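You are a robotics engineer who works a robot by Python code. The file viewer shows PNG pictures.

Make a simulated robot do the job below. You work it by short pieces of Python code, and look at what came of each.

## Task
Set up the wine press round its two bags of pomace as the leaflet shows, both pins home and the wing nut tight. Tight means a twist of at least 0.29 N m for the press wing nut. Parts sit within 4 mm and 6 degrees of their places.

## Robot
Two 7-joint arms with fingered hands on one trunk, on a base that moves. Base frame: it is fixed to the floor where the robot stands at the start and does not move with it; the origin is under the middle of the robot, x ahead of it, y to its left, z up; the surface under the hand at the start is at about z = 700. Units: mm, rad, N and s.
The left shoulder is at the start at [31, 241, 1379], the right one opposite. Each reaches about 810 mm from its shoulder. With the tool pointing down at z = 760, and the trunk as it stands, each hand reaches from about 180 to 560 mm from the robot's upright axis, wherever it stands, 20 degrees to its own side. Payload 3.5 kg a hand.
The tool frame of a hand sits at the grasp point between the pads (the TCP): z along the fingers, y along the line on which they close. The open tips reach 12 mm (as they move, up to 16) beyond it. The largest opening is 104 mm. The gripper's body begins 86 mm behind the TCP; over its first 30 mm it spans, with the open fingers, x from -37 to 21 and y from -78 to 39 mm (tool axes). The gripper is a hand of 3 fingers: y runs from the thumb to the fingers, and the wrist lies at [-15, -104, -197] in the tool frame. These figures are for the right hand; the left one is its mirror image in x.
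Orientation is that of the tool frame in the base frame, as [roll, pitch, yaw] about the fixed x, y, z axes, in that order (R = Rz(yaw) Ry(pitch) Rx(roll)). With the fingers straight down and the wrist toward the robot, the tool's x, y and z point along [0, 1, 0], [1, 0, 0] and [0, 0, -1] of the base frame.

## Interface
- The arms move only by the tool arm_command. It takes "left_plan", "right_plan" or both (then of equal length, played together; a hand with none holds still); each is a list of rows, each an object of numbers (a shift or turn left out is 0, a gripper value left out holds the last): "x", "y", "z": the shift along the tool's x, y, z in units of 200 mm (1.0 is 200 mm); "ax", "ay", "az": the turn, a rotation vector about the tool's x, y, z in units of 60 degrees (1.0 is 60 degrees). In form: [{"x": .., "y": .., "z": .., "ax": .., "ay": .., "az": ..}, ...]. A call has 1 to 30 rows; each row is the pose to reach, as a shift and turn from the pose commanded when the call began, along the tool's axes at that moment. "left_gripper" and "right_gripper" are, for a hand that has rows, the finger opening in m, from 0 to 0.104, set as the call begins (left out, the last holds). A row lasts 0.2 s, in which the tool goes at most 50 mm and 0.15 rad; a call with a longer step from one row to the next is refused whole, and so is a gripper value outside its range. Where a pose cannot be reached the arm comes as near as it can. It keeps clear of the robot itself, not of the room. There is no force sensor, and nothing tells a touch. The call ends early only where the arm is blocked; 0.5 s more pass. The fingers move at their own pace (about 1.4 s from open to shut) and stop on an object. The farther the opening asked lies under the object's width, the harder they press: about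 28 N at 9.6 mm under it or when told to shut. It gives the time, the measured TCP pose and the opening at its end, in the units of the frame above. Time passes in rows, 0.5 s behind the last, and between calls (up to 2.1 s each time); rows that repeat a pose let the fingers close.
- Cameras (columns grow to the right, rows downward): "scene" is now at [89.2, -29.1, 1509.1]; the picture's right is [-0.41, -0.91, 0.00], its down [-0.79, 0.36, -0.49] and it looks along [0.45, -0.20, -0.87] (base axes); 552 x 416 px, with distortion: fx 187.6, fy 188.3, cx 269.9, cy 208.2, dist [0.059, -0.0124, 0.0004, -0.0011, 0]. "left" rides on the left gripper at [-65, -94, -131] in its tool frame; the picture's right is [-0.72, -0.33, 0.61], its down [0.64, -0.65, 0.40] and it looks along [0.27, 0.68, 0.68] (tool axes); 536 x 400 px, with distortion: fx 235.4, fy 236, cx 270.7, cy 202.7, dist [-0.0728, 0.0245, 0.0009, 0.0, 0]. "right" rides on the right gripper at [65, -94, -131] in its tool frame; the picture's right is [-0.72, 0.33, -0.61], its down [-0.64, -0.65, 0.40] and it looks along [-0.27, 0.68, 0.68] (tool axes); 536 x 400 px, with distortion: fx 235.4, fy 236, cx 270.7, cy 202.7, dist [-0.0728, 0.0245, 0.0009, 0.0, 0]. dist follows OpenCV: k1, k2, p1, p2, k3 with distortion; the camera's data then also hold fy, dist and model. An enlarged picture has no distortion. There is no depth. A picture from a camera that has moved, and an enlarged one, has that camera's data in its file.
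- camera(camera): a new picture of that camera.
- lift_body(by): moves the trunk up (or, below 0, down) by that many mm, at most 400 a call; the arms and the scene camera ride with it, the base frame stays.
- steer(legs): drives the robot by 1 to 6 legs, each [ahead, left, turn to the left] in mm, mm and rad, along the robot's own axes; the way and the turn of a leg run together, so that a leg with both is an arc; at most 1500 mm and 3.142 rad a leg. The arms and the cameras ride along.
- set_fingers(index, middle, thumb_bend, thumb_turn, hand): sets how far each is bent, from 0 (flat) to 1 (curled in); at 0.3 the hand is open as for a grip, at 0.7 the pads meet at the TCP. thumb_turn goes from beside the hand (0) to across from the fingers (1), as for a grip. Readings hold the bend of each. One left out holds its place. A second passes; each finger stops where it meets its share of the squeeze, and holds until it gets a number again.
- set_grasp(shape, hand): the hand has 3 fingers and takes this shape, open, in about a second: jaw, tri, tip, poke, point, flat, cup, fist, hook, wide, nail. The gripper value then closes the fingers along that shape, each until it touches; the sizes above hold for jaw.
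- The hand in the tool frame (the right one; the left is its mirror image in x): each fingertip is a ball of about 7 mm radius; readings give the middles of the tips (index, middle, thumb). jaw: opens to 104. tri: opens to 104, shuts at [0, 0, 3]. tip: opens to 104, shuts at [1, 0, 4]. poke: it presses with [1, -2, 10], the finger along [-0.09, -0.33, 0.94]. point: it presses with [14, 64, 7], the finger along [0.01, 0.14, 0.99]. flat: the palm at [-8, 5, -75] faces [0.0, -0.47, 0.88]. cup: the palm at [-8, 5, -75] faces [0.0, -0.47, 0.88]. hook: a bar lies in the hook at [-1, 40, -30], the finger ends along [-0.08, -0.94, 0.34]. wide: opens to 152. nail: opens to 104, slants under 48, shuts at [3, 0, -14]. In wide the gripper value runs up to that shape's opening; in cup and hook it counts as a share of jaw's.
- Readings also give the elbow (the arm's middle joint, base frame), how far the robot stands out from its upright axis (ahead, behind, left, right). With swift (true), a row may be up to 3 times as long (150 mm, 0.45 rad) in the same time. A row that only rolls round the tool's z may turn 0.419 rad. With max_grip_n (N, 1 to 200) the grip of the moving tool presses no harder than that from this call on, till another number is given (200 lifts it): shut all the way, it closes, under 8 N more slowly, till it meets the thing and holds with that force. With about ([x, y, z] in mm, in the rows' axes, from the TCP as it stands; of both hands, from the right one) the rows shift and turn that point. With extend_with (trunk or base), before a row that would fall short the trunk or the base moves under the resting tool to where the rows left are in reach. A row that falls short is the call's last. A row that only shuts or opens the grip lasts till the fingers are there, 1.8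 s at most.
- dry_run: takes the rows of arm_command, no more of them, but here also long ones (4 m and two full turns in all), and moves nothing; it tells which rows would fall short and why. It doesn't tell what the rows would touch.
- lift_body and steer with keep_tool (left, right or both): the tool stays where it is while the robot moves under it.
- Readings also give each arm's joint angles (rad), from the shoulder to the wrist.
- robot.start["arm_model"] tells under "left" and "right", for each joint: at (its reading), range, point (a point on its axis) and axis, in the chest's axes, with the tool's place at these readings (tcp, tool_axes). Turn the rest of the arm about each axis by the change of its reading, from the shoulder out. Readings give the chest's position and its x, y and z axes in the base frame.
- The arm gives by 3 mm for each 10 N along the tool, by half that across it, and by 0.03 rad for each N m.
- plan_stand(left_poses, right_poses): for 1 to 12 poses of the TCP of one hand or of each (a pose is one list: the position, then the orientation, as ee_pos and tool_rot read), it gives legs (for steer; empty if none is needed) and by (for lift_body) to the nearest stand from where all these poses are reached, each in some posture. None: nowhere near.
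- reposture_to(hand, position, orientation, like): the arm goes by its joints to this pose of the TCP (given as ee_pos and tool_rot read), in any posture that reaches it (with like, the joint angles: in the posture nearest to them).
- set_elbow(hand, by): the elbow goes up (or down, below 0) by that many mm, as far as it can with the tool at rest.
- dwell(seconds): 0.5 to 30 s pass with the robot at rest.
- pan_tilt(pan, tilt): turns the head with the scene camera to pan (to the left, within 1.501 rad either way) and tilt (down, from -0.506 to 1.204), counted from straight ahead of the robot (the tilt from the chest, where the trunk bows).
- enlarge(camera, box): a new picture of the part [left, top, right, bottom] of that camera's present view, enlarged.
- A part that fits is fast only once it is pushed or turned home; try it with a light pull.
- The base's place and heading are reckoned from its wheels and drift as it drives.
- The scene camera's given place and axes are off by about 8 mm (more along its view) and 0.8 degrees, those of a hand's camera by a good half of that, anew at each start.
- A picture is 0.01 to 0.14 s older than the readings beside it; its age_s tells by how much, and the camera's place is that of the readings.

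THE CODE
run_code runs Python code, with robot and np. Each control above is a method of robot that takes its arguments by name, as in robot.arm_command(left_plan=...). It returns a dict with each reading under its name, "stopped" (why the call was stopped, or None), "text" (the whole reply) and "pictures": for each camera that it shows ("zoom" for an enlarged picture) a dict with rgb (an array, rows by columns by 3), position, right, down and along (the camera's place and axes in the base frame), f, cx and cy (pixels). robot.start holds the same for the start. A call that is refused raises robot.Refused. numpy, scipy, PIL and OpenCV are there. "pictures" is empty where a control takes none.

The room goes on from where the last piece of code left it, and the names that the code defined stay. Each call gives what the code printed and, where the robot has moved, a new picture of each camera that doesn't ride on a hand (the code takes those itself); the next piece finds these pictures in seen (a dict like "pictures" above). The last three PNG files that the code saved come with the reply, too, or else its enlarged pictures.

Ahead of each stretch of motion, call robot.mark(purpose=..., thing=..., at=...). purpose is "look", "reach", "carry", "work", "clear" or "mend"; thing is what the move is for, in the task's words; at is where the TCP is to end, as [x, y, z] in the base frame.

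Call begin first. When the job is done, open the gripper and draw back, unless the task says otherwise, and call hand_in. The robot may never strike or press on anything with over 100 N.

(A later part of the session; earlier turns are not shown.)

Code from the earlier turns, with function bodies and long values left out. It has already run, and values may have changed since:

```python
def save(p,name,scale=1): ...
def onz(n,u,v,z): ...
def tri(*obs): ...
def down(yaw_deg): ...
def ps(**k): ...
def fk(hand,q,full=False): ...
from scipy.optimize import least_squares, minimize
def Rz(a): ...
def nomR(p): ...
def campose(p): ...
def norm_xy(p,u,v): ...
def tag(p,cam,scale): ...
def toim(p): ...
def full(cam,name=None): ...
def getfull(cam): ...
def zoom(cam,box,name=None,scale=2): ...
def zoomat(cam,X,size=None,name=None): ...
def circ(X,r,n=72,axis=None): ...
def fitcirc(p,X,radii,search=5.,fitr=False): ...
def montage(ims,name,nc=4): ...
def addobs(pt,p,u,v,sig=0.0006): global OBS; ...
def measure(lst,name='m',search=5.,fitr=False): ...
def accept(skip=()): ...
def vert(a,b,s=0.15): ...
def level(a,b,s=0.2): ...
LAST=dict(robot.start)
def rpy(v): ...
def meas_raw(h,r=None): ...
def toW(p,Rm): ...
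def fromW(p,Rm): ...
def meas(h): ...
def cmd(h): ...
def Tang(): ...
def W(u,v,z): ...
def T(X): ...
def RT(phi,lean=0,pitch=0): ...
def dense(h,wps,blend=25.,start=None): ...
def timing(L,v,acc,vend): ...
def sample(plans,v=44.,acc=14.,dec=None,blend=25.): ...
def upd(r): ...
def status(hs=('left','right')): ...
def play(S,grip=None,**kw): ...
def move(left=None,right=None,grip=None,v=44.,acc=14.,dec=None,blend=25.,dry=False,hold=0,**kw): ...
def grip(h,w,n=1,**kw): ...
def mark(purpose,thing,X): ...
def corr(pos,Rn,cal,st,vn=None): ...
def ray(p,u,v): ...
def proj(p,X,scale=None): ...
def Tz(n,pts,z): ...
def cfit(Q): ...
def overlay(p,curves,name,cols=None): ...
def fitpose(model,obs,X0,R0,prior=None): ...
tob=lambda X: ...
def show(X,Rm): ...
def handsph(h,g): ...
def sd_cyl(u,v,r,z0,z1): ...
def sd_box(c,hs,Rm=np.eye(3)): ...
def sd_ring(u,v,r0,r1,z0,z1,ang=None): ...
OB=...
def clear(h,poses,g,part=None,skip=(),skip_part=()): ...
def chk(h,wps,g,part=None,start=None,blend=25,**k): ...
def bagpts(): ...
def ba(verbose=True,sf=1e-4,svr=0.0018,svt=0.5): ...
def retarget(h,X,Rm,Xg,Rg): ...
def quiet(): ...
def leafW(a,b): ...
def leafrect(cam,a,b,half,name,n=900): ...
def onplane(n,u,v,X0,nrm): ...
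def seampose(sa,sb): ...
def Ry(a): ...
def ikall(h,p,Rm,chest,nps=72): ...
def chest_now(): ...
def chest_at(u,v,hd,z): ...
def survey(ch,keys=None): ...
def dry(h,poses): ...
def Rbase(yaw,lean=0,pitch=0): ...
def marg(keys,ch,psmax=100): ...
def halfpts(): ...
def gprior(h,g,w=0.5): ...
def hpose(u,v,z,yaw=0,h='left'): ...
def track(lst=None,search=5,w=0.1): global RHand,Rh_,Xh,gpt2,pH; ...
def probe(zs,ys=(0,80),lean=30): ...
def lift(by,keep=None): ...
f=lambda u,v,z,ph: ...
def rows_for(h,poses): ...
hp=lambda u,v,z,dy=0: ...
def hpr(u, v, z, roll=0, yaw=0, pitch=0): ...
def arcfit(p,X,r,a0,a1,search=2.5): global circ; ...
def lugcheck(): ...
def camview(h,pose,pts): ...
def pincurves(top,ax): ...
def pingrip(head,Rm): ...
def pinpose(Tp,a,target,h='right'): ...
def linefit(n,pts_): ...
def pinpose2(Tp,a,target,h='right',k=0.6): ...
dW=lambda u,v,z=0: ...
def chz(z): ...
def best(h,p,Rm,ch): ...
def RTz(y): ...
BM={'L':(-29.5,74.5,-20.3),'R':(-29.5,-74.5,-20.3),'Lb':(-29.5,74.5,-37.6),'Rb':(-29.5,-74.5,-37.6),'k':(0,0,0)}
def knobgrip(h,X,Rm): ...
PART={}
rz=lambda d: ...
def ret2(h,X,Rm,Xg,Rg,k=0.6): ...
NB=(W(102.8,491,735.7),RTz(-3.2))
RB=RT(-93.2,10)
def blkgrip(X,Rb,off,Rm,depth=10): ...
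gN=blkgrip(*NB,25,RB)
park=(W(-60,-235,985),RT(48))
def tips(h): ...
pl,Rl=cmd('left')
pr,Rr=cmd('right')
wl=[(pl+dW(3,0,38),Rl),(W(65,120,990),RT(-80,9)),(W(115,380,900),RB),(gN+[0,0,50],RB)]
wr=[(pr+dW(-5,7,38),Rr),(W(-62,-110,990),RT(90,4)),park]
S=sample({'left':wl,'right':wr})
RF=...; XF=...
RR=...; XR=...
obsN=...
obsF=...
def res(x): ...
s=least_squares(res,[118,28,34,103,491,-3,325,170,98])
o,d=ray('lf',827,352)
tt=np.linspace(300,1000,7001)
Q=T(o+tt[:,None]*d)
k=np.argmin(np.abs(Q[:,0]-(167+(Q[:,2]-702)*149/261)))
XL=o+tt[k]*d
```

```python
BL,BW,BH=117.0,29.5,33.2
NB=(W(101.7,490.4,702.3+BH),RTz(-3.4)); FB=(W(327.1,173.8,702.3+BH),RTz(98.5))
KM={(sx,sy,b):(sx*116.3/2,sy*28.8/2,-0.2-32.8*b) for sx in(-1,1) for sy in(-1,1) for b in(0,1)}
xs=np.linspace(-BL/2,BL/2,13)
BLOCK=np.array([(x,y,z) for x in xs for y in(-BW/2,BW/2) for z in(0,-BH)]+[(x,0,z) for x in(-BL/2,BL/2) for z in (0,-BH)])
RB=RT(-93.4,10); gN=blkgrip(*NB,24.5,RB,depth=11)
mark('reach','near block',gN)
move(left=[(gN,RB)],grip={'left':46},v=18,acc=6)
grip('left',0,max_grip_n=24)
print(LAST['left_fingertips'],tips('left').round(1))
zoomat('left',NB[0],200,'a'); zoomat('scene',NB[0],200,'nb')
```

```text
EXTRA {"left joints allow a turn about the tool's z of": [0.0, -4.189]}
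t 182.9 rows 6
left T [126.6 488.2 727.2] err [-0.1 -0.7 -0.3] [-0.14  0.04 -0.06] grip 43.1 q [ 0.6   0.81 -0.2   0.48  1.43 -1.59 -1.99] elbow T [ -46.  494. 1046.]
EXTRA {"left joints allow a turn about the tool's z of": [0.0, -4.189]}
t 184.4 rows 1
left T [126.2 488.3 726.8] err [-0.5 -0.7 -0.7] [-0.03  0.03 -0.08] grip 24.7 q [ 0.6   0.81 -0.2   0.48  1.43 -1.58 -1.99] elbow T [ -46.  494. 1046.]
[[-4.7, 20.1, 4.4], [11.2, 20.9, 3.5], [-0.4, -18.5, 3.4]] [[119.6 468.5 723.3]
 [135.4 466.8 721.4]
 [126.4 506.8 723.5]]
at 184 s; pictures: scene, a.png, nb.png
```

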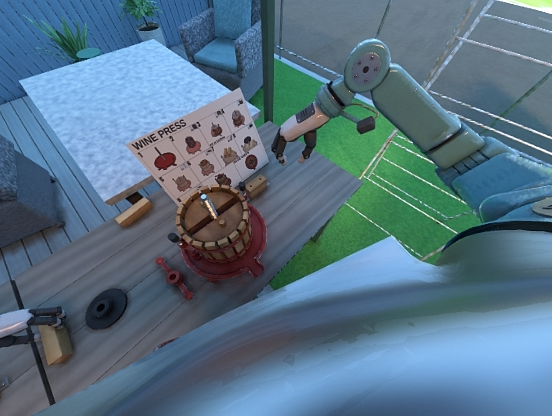

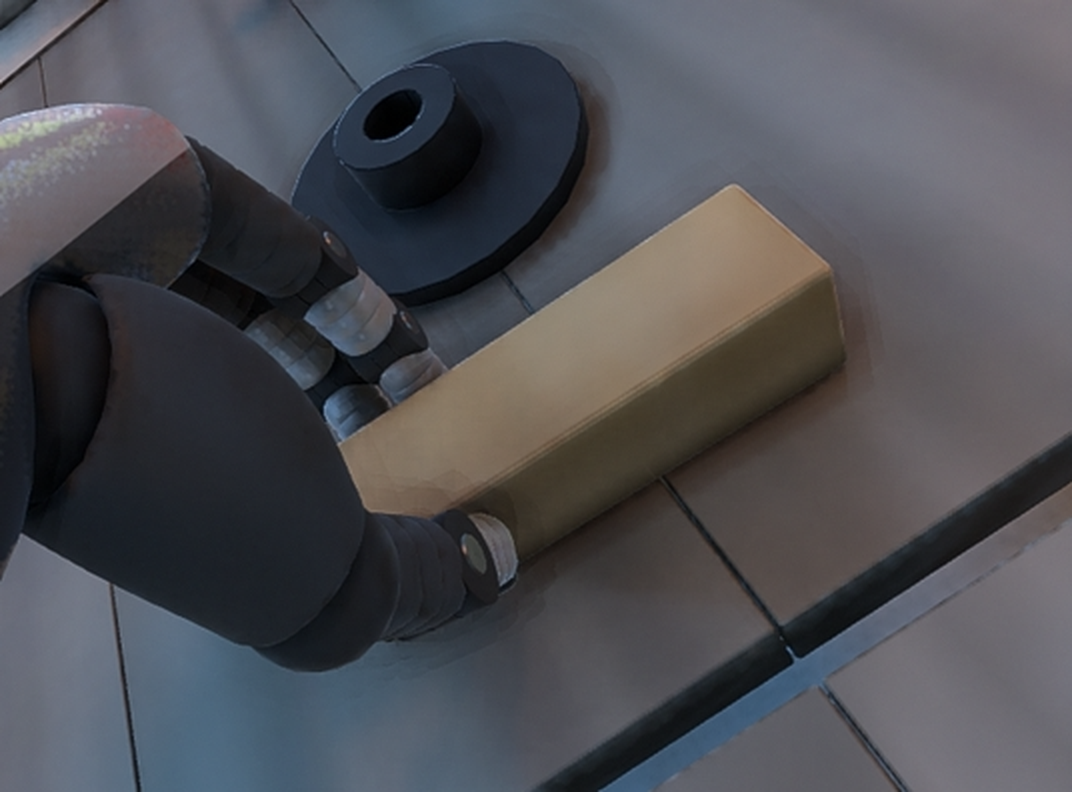

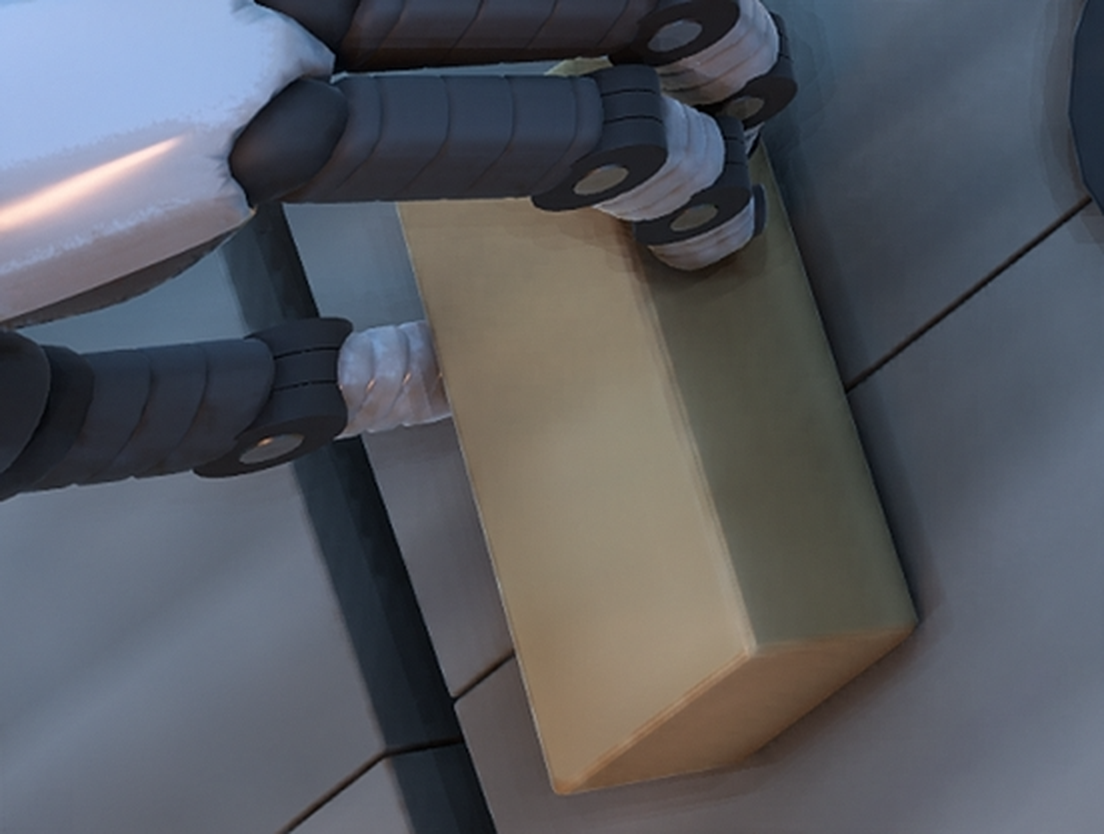

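```python
NB=fitpose(KM,[('a',(-1,-1,0),735,183),('a',(-1,1,0),831,267),('a',(-1,1,1),846,361),('nb',(-1,-1,0),754,650),('nb',(-1,-1,1),918,623),('nb',(-1,1,0),561,795)],*NB); show(*NB)
pl,Rl=cmd('left'); PART['left']=((BLOCK@NB[1].T+NB[0])-pl)@Rl
OB['boards']=sd_cyl(0,0,76,886,904); OB['knobR']=sd_cyl(39.3,-0.8,7,900,924.5); OB['knobF']=sd_cyl(-41.5,0,7,900,924.7)
for k in ('bagR','bagF'): OB.pop(k,None)
fin=ret2('left',*NB,W(0,-29,937.3),RTz(0)); print(T(fin[0])); clear('left',[fin],25,PART['left']); clear('left',[fin],36)
hv=ret2('left',*NB,W(1,-34,985),RTz(0))
wl=[(pl+[0,0,70],Rl),(W(122,270,985),hv[1]),(W(115,60,1010),hv[1]),(W(108,-45,1003),hv[1]),hv]
chk('left',wl,25,PART['left'])
move(left=wl,dry=True)
mark('carry','near block',fin[0])
move(left=wl)
zoomat('left',W(0,-30,960),220,'a'); zoomat('scene',W(0,-20,950),220,'b'); zoomat('right',W(0,-25,955),220,'r')
```

```text
fit rms 0.11
part T [101.8 488.4 735.8] rpy [ 1.3 -1.5 -3.2]
[ 24.28 -27.74 927.92]
clear (mm, step of 1, sphere): {('hand', 'spindle'): (7.2, 0, 0), ('hand', 'rear'): (14.0, 0, 10), ('hand', 'front'): (27.2, 0, 6), ('hand', 'boards'): (11.3, 0, 10), ('hand', 'knobR'): (1.3, 0, 0), ('part', 'spindle'): (5.7, 0, 26), ('part', 'rear'): (7.4, 0, 49), ('part', 'front'): (7.0, 0, 1), ('part', 'boards'): (-0.3, 0, 35), ('part', 'knobR'): (6.9, 0, 43), ('part', 'knobF'): (7.8, 0, 11)}
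clear (mm, step of 1, sphere): {('hand', 'spindle'): (5.9, 0, 0), ('hand', 'rear'): (9.5, 0, 10), ('hand', 'front'): (22.9, 0, 6), ('hand', 'pinR'): (29.8, 0, 8), ('hand', 'boards'): (11.4, 0, 10), ('hand', 'knobR'): (-0.3, 0, 0)}
clear (mm, step of 192, sphere): {('hand', 'table'): (13.1, 0, 10), ('part', 'table'): (-0.8, 0, 1), ('part', 'spindle'): (10.7, 191, 26), ('hand', 'spindle'): (9.0, 191, 1), ('part', 'rear'): (29.6, 191, 49), ('part', 'front'): (29.8, 191, 1), ('part', 'knobR'): (29.4, 191, 43), ('part', 'knobF'): (29.7, 191, 11)}
20 rows: every row is in reach
left fingertips at the last pose, as now bent (base frame): [[411.0, -316.0, 973.0], [425.0, -323.0, 970.0], [429.0, -282.0, 972.0]]
EXTRA {"left joints allow a turn about the tool's z of": [1.92, -3.316]}
t 188.8 rows 20
left T [ 26.  -34.1 975.2] err [ 0.7 -1.4 -0.4] [ 0.2  -0.02 -0.29] grip 24.3 q [ 0.92  0.24 -0.73  1.76  1.13 -1.53 -0.12] elbow T [  -7.  307. 1030.]
at 189 s; pictures: scene, a.png, b.png, r.png
```

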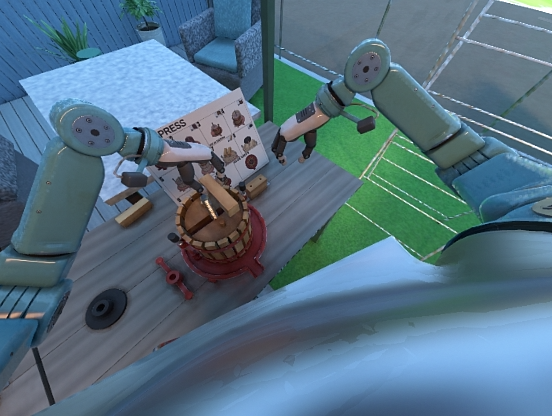

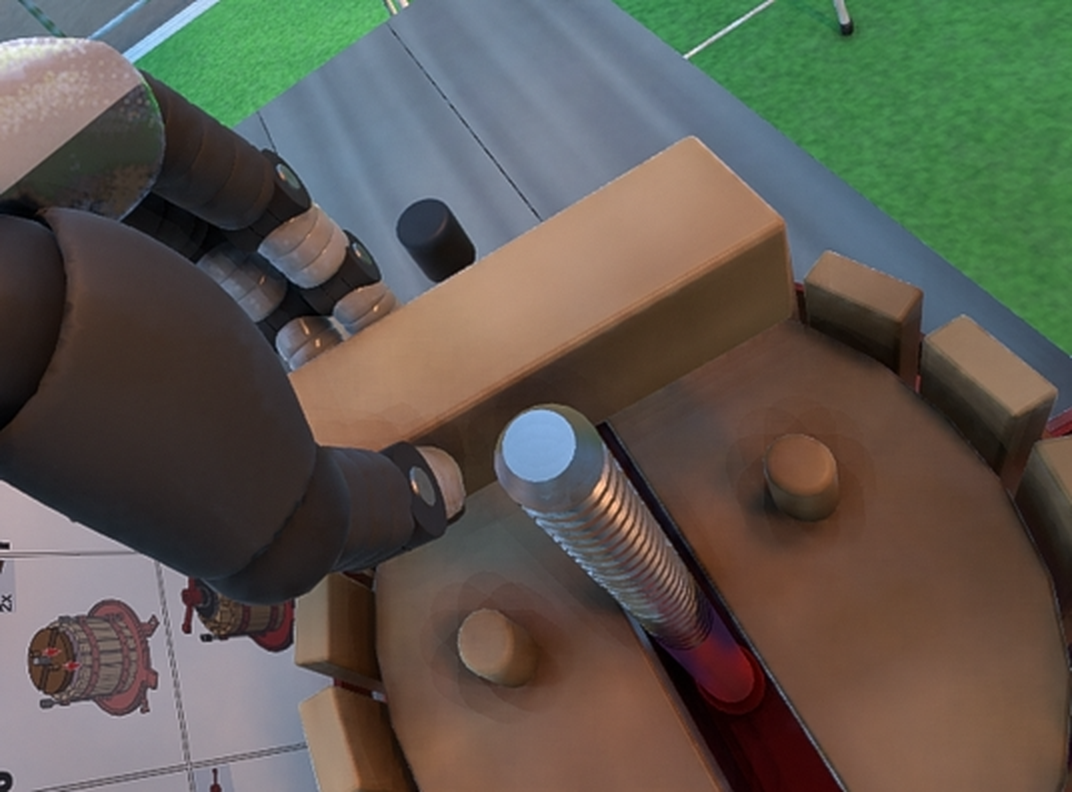

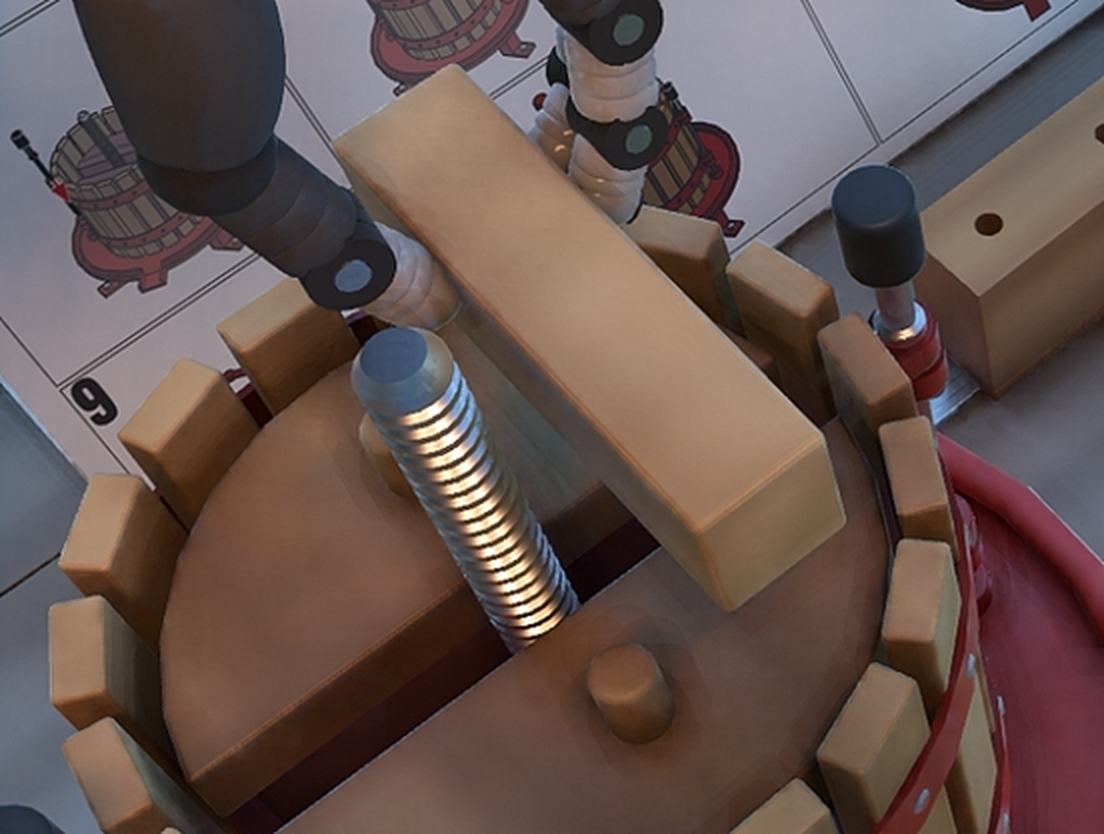

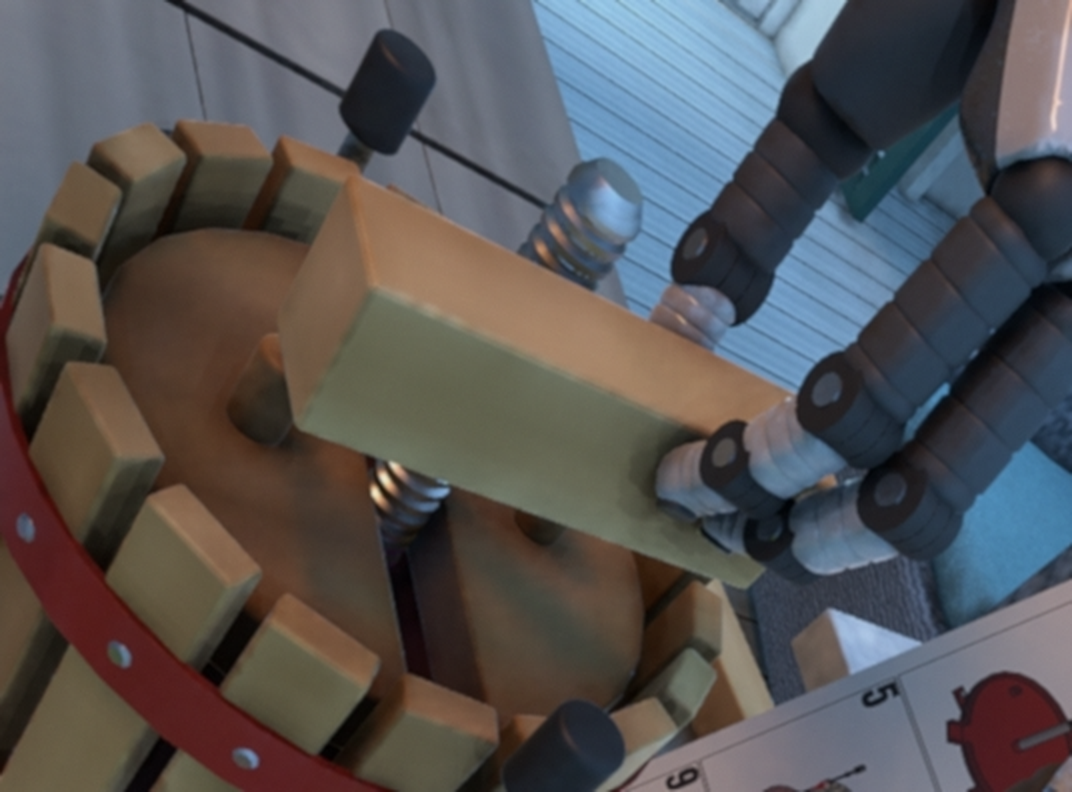

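```python
print('top',T(tri(('a',539,445),('b',392,356),('r',617,181))[0]).round(1),Tz('a',[(539,445)],994.2))
obs=[('a',(-1,-1,0),694,136),('a',(-1,1,0),784,220),('a',(-1,1,1),793,317),('b',(1,1,0),334,141),('b',(1,-1,0),455,63),('b',(-1,1,0),697,530),('b',(-1,-1,0),823,432),('b',(-1,1,1),729,612),('b',(-1,-1,1),846,522),('r',(-1,1,0),351,176),('r',(-1,-1,0),374,289),('r',(-1,-1,1),298,428),('r',(1,-1,1),745,589)]
X,Rm=fitpose(KM,obs,W(1,-34,985),RTz(0)); show(X,Rm)
p1=ret2('left',X,Rm,W(-0.8,-29.5,941),RTz(0)); print(T(p1[0]))
chk('left',[(p1[0]+[0,0,28],p1[1]),p1],25,PART['left'],blend=8)
move(left=[(p1[0]+[0,0,28],p1[1]),p1],v=14,acc=6,blend=8)
zoomat('left',W(0,-20,925),200,'a'); zoomat('scene',W(0,-20,925),200,'b'); zoomat('right',W(0,-25,930),200,'r')
```

```text
top [  0.5   0.1 993.6] [[ 1.2  -0.29]]
fit rms 0.28
part T [  0.2 -35.1 980.9] rpy [ 0.3 -1.5 -1.3]
[ 24.53 -27.42 934.75]
clear (mm, step of 12, sphere): {('hand', 'spindle'): (6.8, 11, 0), ('part', 'spindle'): (5.9, 11, 26), ('part', 'rear'): (8.0, 8, 49), ('part', 'front'): (6.0, 8, 1), ('part', 'knobR'): (6.4, 7, 43), ('part', 'knobF'): (9.0, 11, 11), ('hand', 'knobR'): (3.4, 11, 0), ('hand', 'rear'): (15.4, 11, 10), ('part', 'boards'): (5.6, 11, 51), ('hand', 'boards'): (17.9, 11, 10), ('hand', 'front'): (29.1, 11, 6)}
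EXTRA {"left joints allow a turn about the tool's z of": [1.92, -1.396]}
t 190.0 rows 5
left T [ 24.3 -26.3 934.3] err [-0.2  1.2 -0.5] [ 0.02  0.2  -0.05] grip 24.3 q [ 0.83  0.27 -0.73  1.73  1.1  -1.45 -0.17] elbow T [ -22.  319. 1012.]
at 190 s; pictures: scene, a.png, b.png, r.png
```

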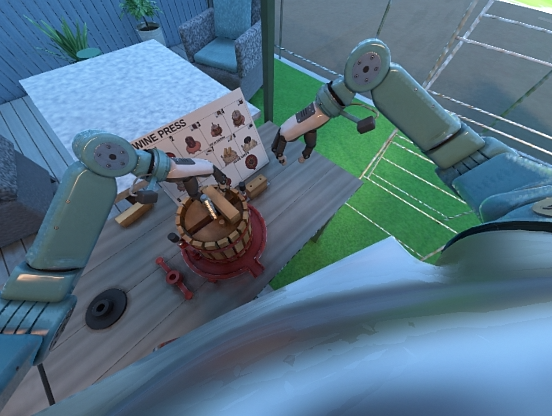

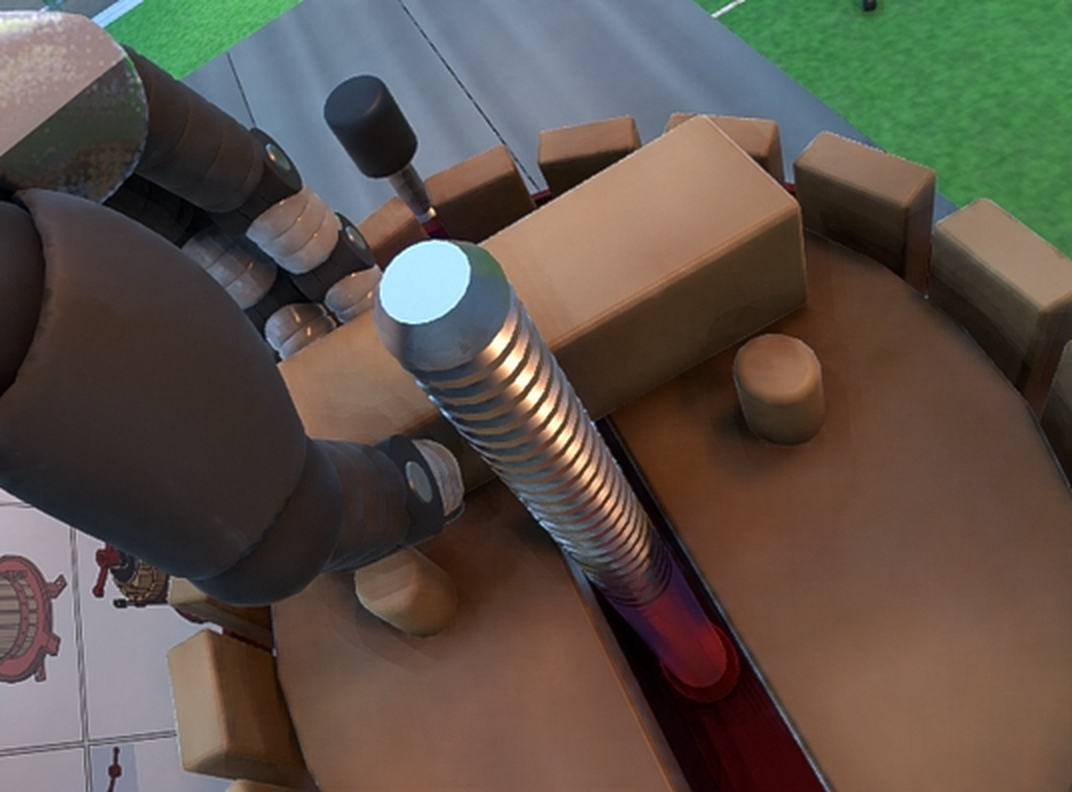

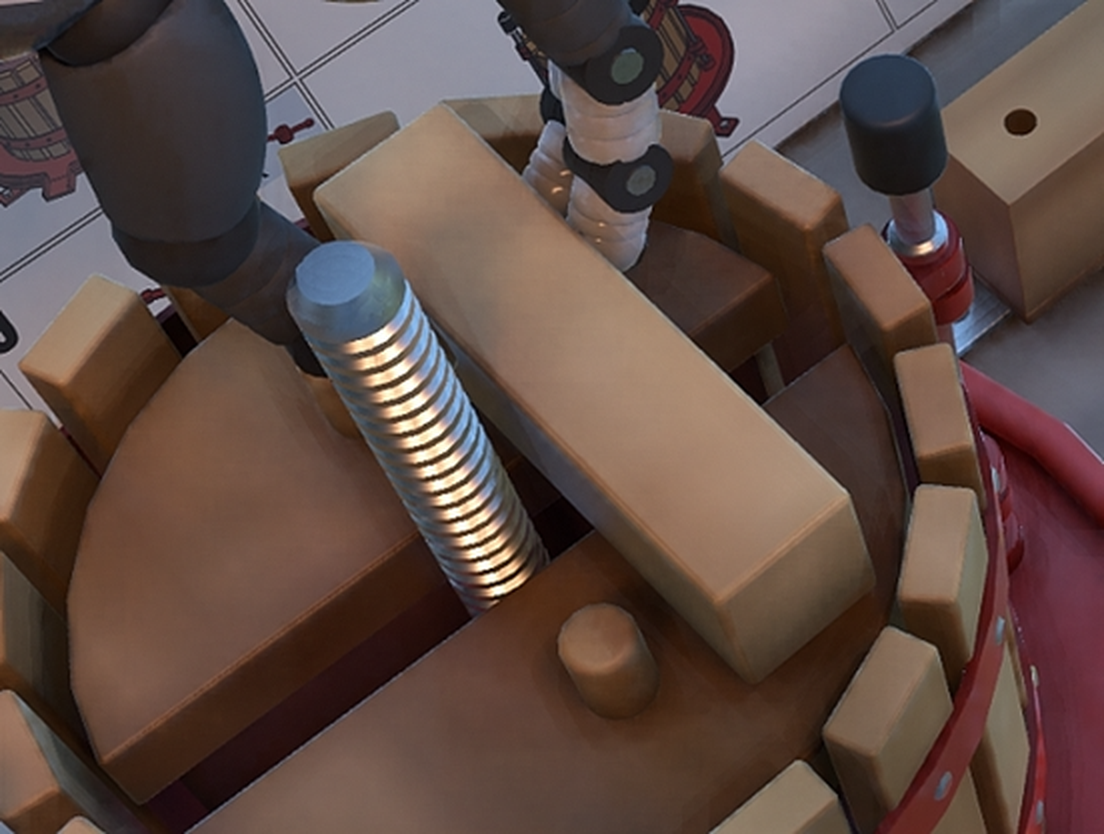

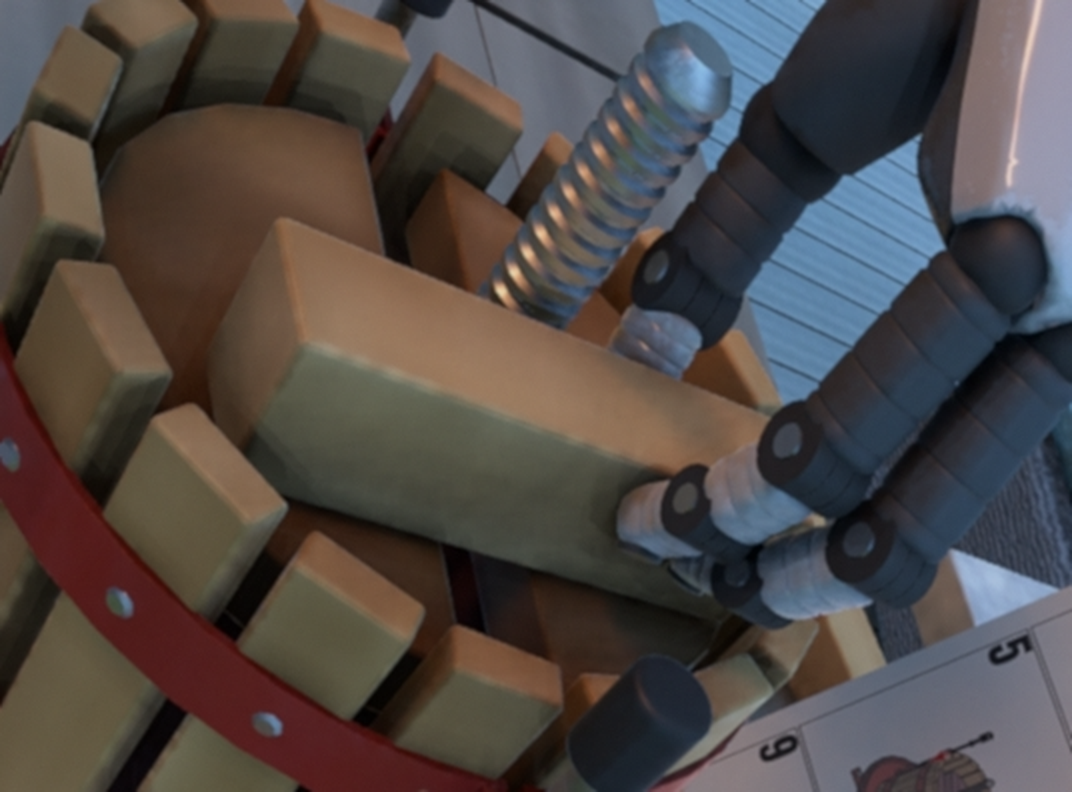

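```python
obs=[('a',(-1,-1,0),705,114),('a',(-1,1,0),799,203),('a',(-1,1,1),807,303),('b',(1,1,0),312,193),('b',(1,-1,0),442,103),('b',(-1,1,0),720,602),('b',(-1,-1,0),849,494),('b',(-1,1,1),753,685),('b',(-1,-1,1),876,588),('r',(-1,1,0),279,216),('r',(-1,-1,0),304,345)]
X,Rm=fitpose(KM,obs,W(1,-30,941),RTz(0)); show(X,Rm)
RFB=RT(8.5,10); FBr=(FB[0],FB[1]); gF=blkgrip(*FB,24.0,RFB,depth=10); print(T(gF))
pl,Rl=cmd('left')
wl=[(pl+dW(3,0,45),Rl),(W(60,40,1000),RT(-75,10)),(W(200,170,950),RT(-25,10)),(gF+[0,0,60],RFB),(gF,RFB)]
move(left=wl,dry=True)
```

```text
fit rms 0.36
part T [ -0.1 -30.  940.4] rpy [ 0.2 -0.2  0.2]
[323.48 198.05 728.45]
19 rows: every row is in reach
left fingertips at the last pose, as now bent (base frame): [[802.0, -196.0, 725.0], [806.0, -180.0, 724.0], [766.0, -182.0, 725.0]]
at 190 s; pictures: scene
```

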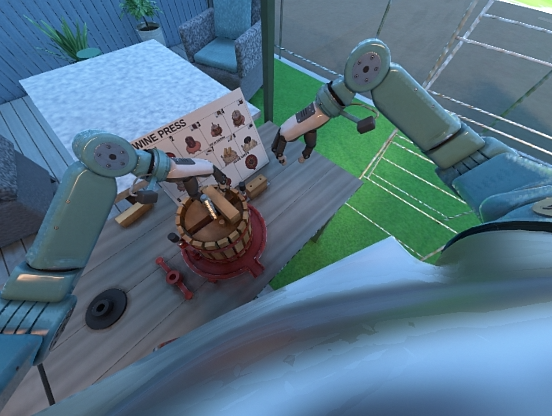

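```python
pl,Rl=cmd('left'); p2=pl+dW(0,0.5,-4)
play({'left':[(pl+dW(0,0.4,-2.5),Rl),(p2,Rl)]})
mark('clear','near block',p2+[0,0,45])
play({'left':[(p2+dW(0,0,0.8),Rl)]*2},{'left':35})
print(tips('left').round(1))
zoomat('left',W(0,-20,925),200,'a'); zoomat('scene',W(0,-20,925),200,'b'); zoomat('right',W(0,-25,930),200,'r')
```

```text
EXTRA {"left joints allow a turn about the tool's z of": [1.92, -1.396]}
t 190.6 rows 2
left T [ 23.6 -28.2 932.4] err [-0.9 -1.3  1.6] [-0.09  0.2  -0.03] grip 24.3 q [ 0.82  0.27 -0.74  1.73  1.1  -1.44 -0.17] elbow T [ -22.  319. 1012.]
EXTRA {"left joints allow a turn about the tool's z of": [1.92, -1.396]}
t 191.9 rows 2
left T [ 24.9 -27.9 930.1] err [ 0.4 -1.  -1.5] [-0.09  0.2  -0.03] grip 35.7 q [ 0.82  0.27 -0.74  1.73  1.1  -1.44 -0.18] elbow T [ -22.  323. 1010.]
[[ 18.6 -53.7 928. ]
 [ 35.1 -51.7 924.6]
 [ 23.7  -2.8 926.3]]
at 192 s; pictures: scene, a.png, b.png, r.png
```

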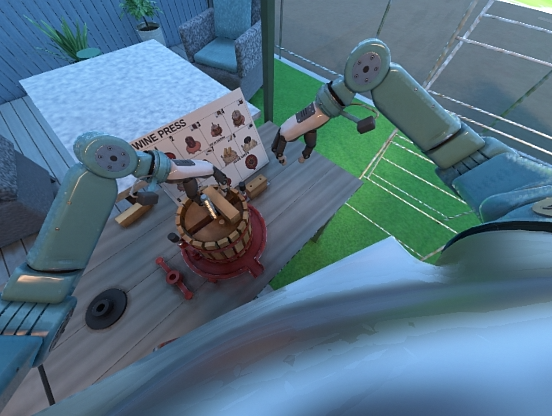

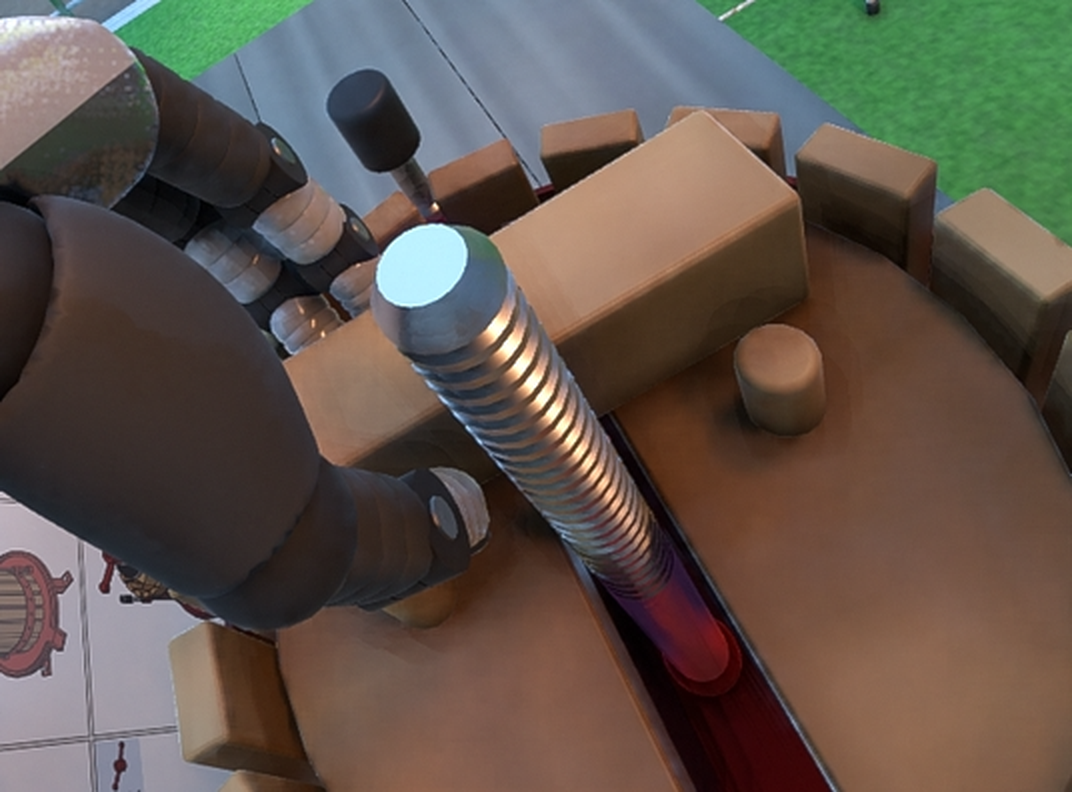

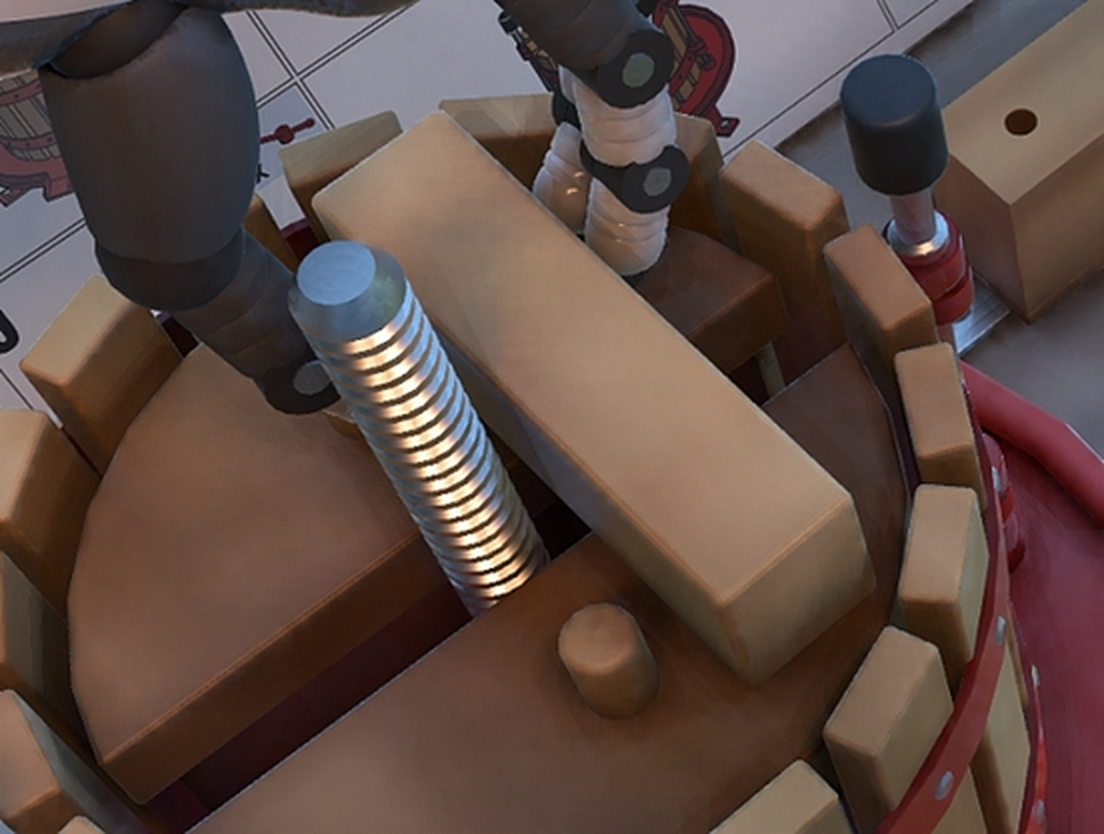

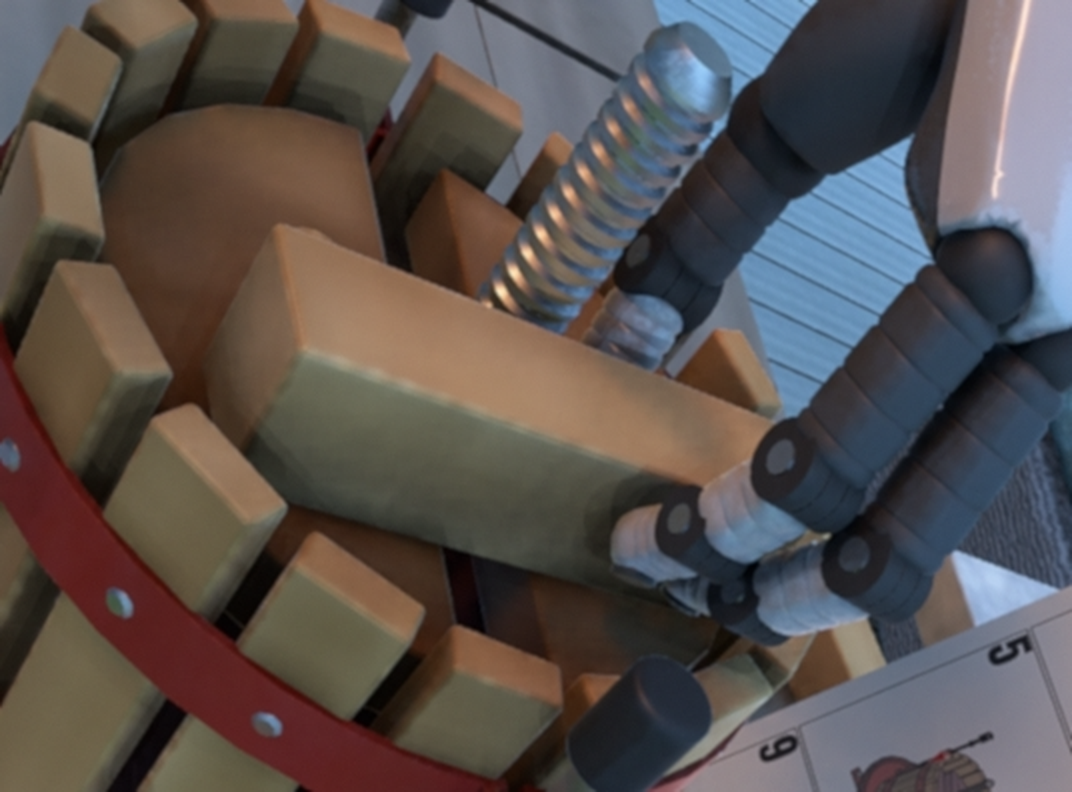

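```python
obs=[('b',(1,1,0),310,202),('b',(1,-1,0),441,110),('b',(-1,1,0),719,605),('b',(-1,-1,0),850,497),('b',(-1,1,1),752,687),('b',(-1,-1,1),877,588),('r',(-1,1,0),275,224),('r',(-1,-1,0),302,350)]
X,Rm=fitpose(KM,obs,W(1,-30,941),RTz(0)); show(X,Rm); BR=(X,Rm)
OB['blockR']=sd_box([0,-30,921],[58.5,14.75,16.6])
pl,Rl=cmd('left')
wl=[(pl+dW(2,0,48),Rl),(W(62,30,1005),RT(-78,10)),(W(200,170,950),RT(-25,10)),(gF+[0,0,48],RFB)]
chk('left',wl,35,blend=20)
mark('reach','far block',gF)
move(left=wl,blend=20)
zoomat('left',FB[0],200,'a'); zoomat('scene',FB[0],220,'b')
```

```text
fit rms 0.15
part T [ -0.4 -29.5 939.5] rpy [0.3 0.1 0.7]
clear (mm, step of 162, sphere): {('hand', 'spindle'): (5.5, 0, 0), ('hand', 'rear'): (10.9, 0, 10), ('hand', 'front'): (24.8, 0, 6), ('hand', 'boards'): (14.9, 0, 10), ('hand', 'knobR'): (0.7, 0, 0), ('hand', 'blockR'): (-1.4, 0, 10)}
EXTRA {"left joints allow a turn about the tool's z of": [1.047, -0.873]}
t 196.0 rows 18
left T [324.3 196.9 777. ] err [ 0.8 -1.2  0.5] [0.05 0.27 0.07] grip 35.6 q [ 0.71  0.35 -0.41  1.07  0.18 -0.97  0.84] elbow T [-35. 359. 999.]
at 196 s; pictures: scene, a.png, b.png
```

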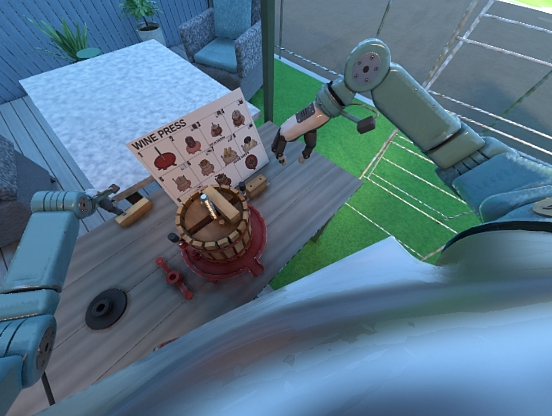

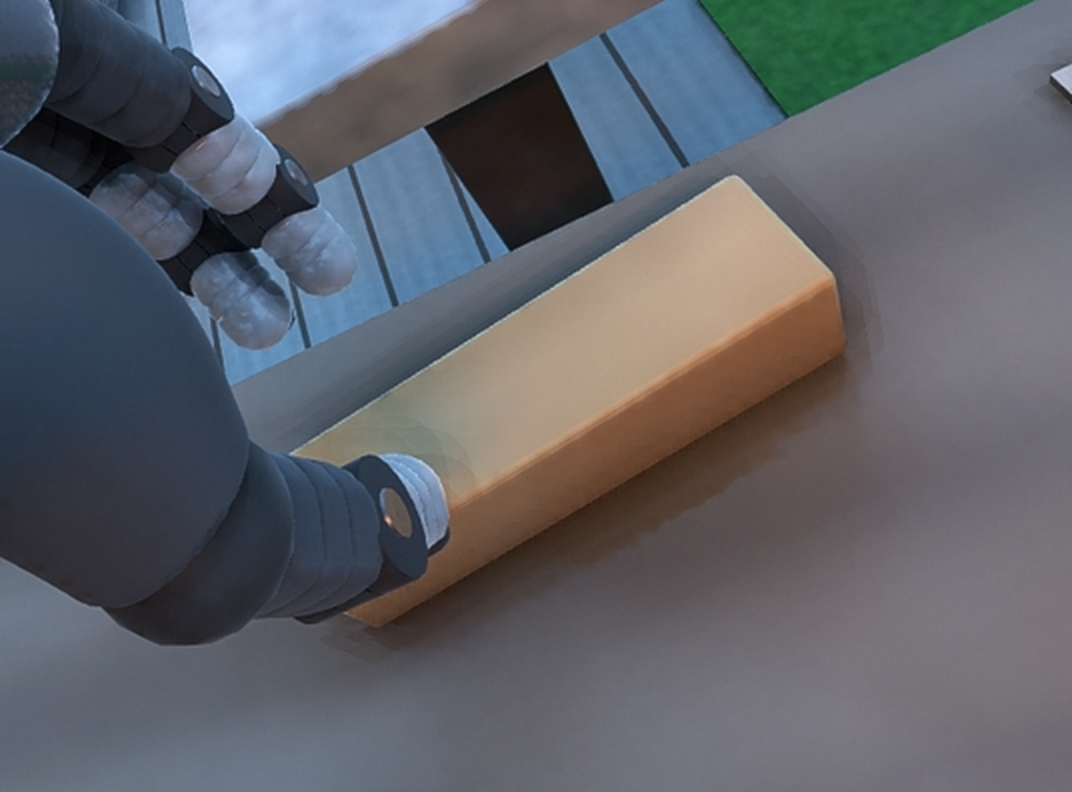

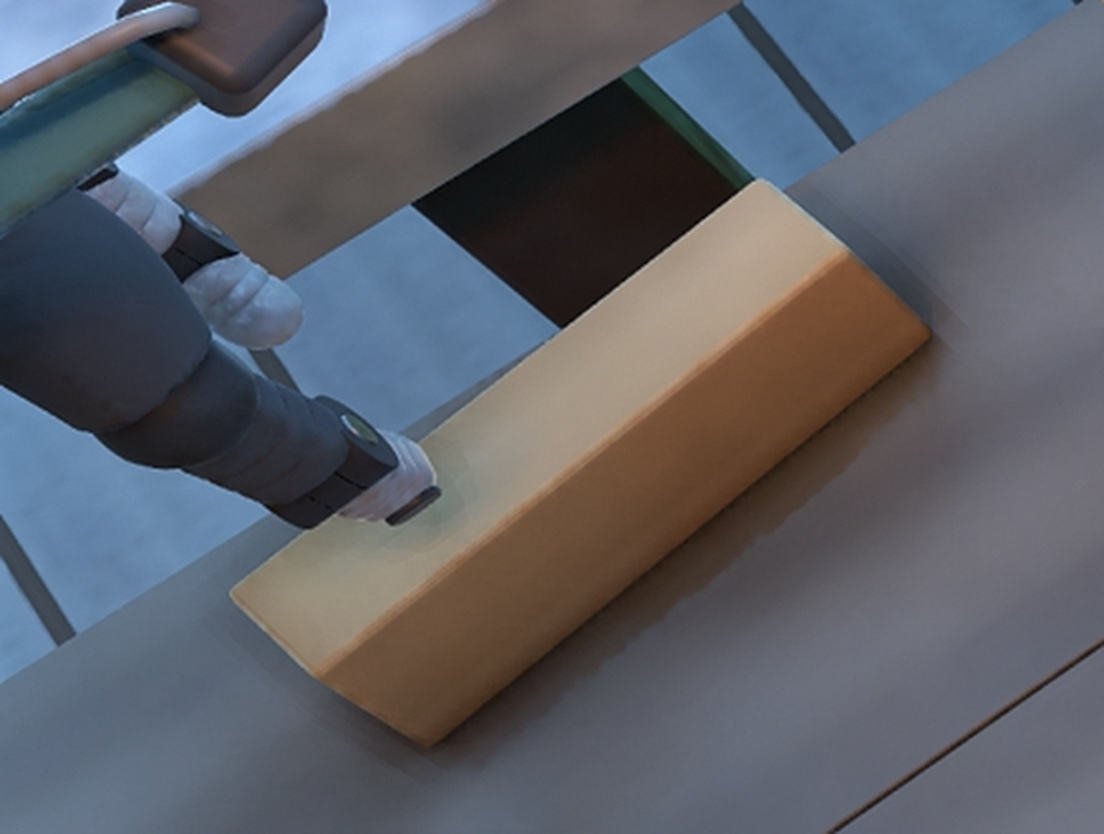

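```python
obs=[('a',(-1,-1,0),737,174),('a',(-1,1,0),835,275),('a',(-1,1,1),847,350),('a',(1,1,1),379,628),('b',(1,-1,0),228,594),('b',(1,1,0),318,678),('b',(1,1,1),429,748),('b',(-1,-1,0),759,178),('b',(-1,1,0),848,251),('b',(-1,1,1),932,335)]
X,Rm=fitpose(KM,obs,*FB); show(X,Rm)
print(Tz('a',[(847,350),(379,628)],702.3).mean(0),T(FB[0]+FB[1]@[0,14.4,0]))
FB=(W(327.0,174.0,735.8),RTz(98.5)); gF=blkgrip(*FB,24.5,RFB,depth=10)
move(left=[(gF,RFB)],grip={'left':46},v=18,acc=6)
grip('left',0,max_grip_n=24)
print(LAST['left_fingertips'],tips('left').round(1))
pl,Rl=cmd('left'); PART['left']=((BLOCK@FB[1].T+FB[0])-pl)@Rl
fin=ret2('left',*FB,W(0,29,939.3),RTz(180)); print(T(fin[0])); clear('left',[fin],25,PART['left'])
hv=ret2('left',*FB,W(-1,35,987),RTz(180))
wl=[(pl+[0,0,60],Rl),(W(200,200,960),rz(25)@Rl),(W(60,150,1010),rz(60)@Rl),(W(-22,75,1005),hv[1]),hv]
chk('left',wl,25,PART['left'])
move(left=wl+[fin],dry=True)
zoomat('left',FB[0],200,'a'); zoomat('scene',FB[0],220,'b')
```

```text
fit rms 0.23
part T [327.9 174.  734.6] rpy [-0.3 -0.  98.7]
[313.38 171.65] [312.86 171.67 735.5 ]
EXTRA {"left joints allow a turn about the tool's z of": [0.524, -0.698]}
t 197.5 rows 6
left T [323.7 198.  727.9] err [ 0.4 -0.7 -0.9] [ 0.06  0.21 -0.09] grip 45.8 q [ 0.73  0.3  -0.42  0.85  0.15 -0.79  0.84] elbow T [-30. 341. 997.]
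EXTRA {"left joints allow a turn about the tool's z of": [0.524, -0.698]}
t 199.2 rows 1
left T [323.8 198.2 728.1] err [ 0.5 -0.6 -0.7] [-0.06  0.25  0.01] grip 22.0 q [ 0.73  0.3  -0.42  0.85  0.15 -0.79  0.84] elbow T [-30. 341. 997.]
[[-6.8, 17.8, 3.5], [11.0, 18.0, 3.6], [0.2, -20.7, 2.7]] [[342.5 193.6 725.8]
 [340.1 210.9 722.6]
 [303.4 194.9 725.5]]
[-24.65  29.27 931.86]
clear (mm, step of 1, sphere): {('hand', 'spindle'): (7.3, 0, 1), ('hand', 'rear'): (26.7, 0, 6), ('hand', 'front'): (13.1, 0, 10), ('hand', 'boards'): (15.0, 0, 10), ('hand', 'knobF'): (4.6, 0, 0), ('hand', 'blockR'): (9.7, 0, 1), ('part', 'spindle'): (5.5, 0, 26), ('part', 'rear'): (7.0, 0, 1), ('part', 'front'): (7.6, 0, 49), ('part', 'boards'): (1.7, 0, 1), ('part', 'knobR'): (8.3, 0, 11), ('part', 'knobF'): (7.8, 0, 43), ('part', 'blockR'): (29.8, 0, 11)}
clear (mm, step of 163, sphere): {('hand', 'table'): (14.4, 0, 10), ('part', 'table'): (1.1, 0, 1), ('part', 'pinL'): (29.9, 152, 25), ('hand', 'spindle'): (9.7, 162, 1), ('part', 'spindle'): (11.5, 162, 26)}
19 rows: left hand would fall short: row 12, 13, 14, 15, 16, 17, 18, 19 (row 12: joint 6, 7 at its end (1 is at the shoulder); short by 17.0 mm and 0.07 rad; another posture of the arm reaches the last pose; with extend_with the robot looks for a place from which the rows are in reach)
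left fingertips at the last pose, as now bent (base frame): [[412.0, -210.0, 929.0], [395.0, -203.0, 926.0], [391.0, -244.0, 929.0]]
at 199 s; pictures: scene, a.png, b.png
```

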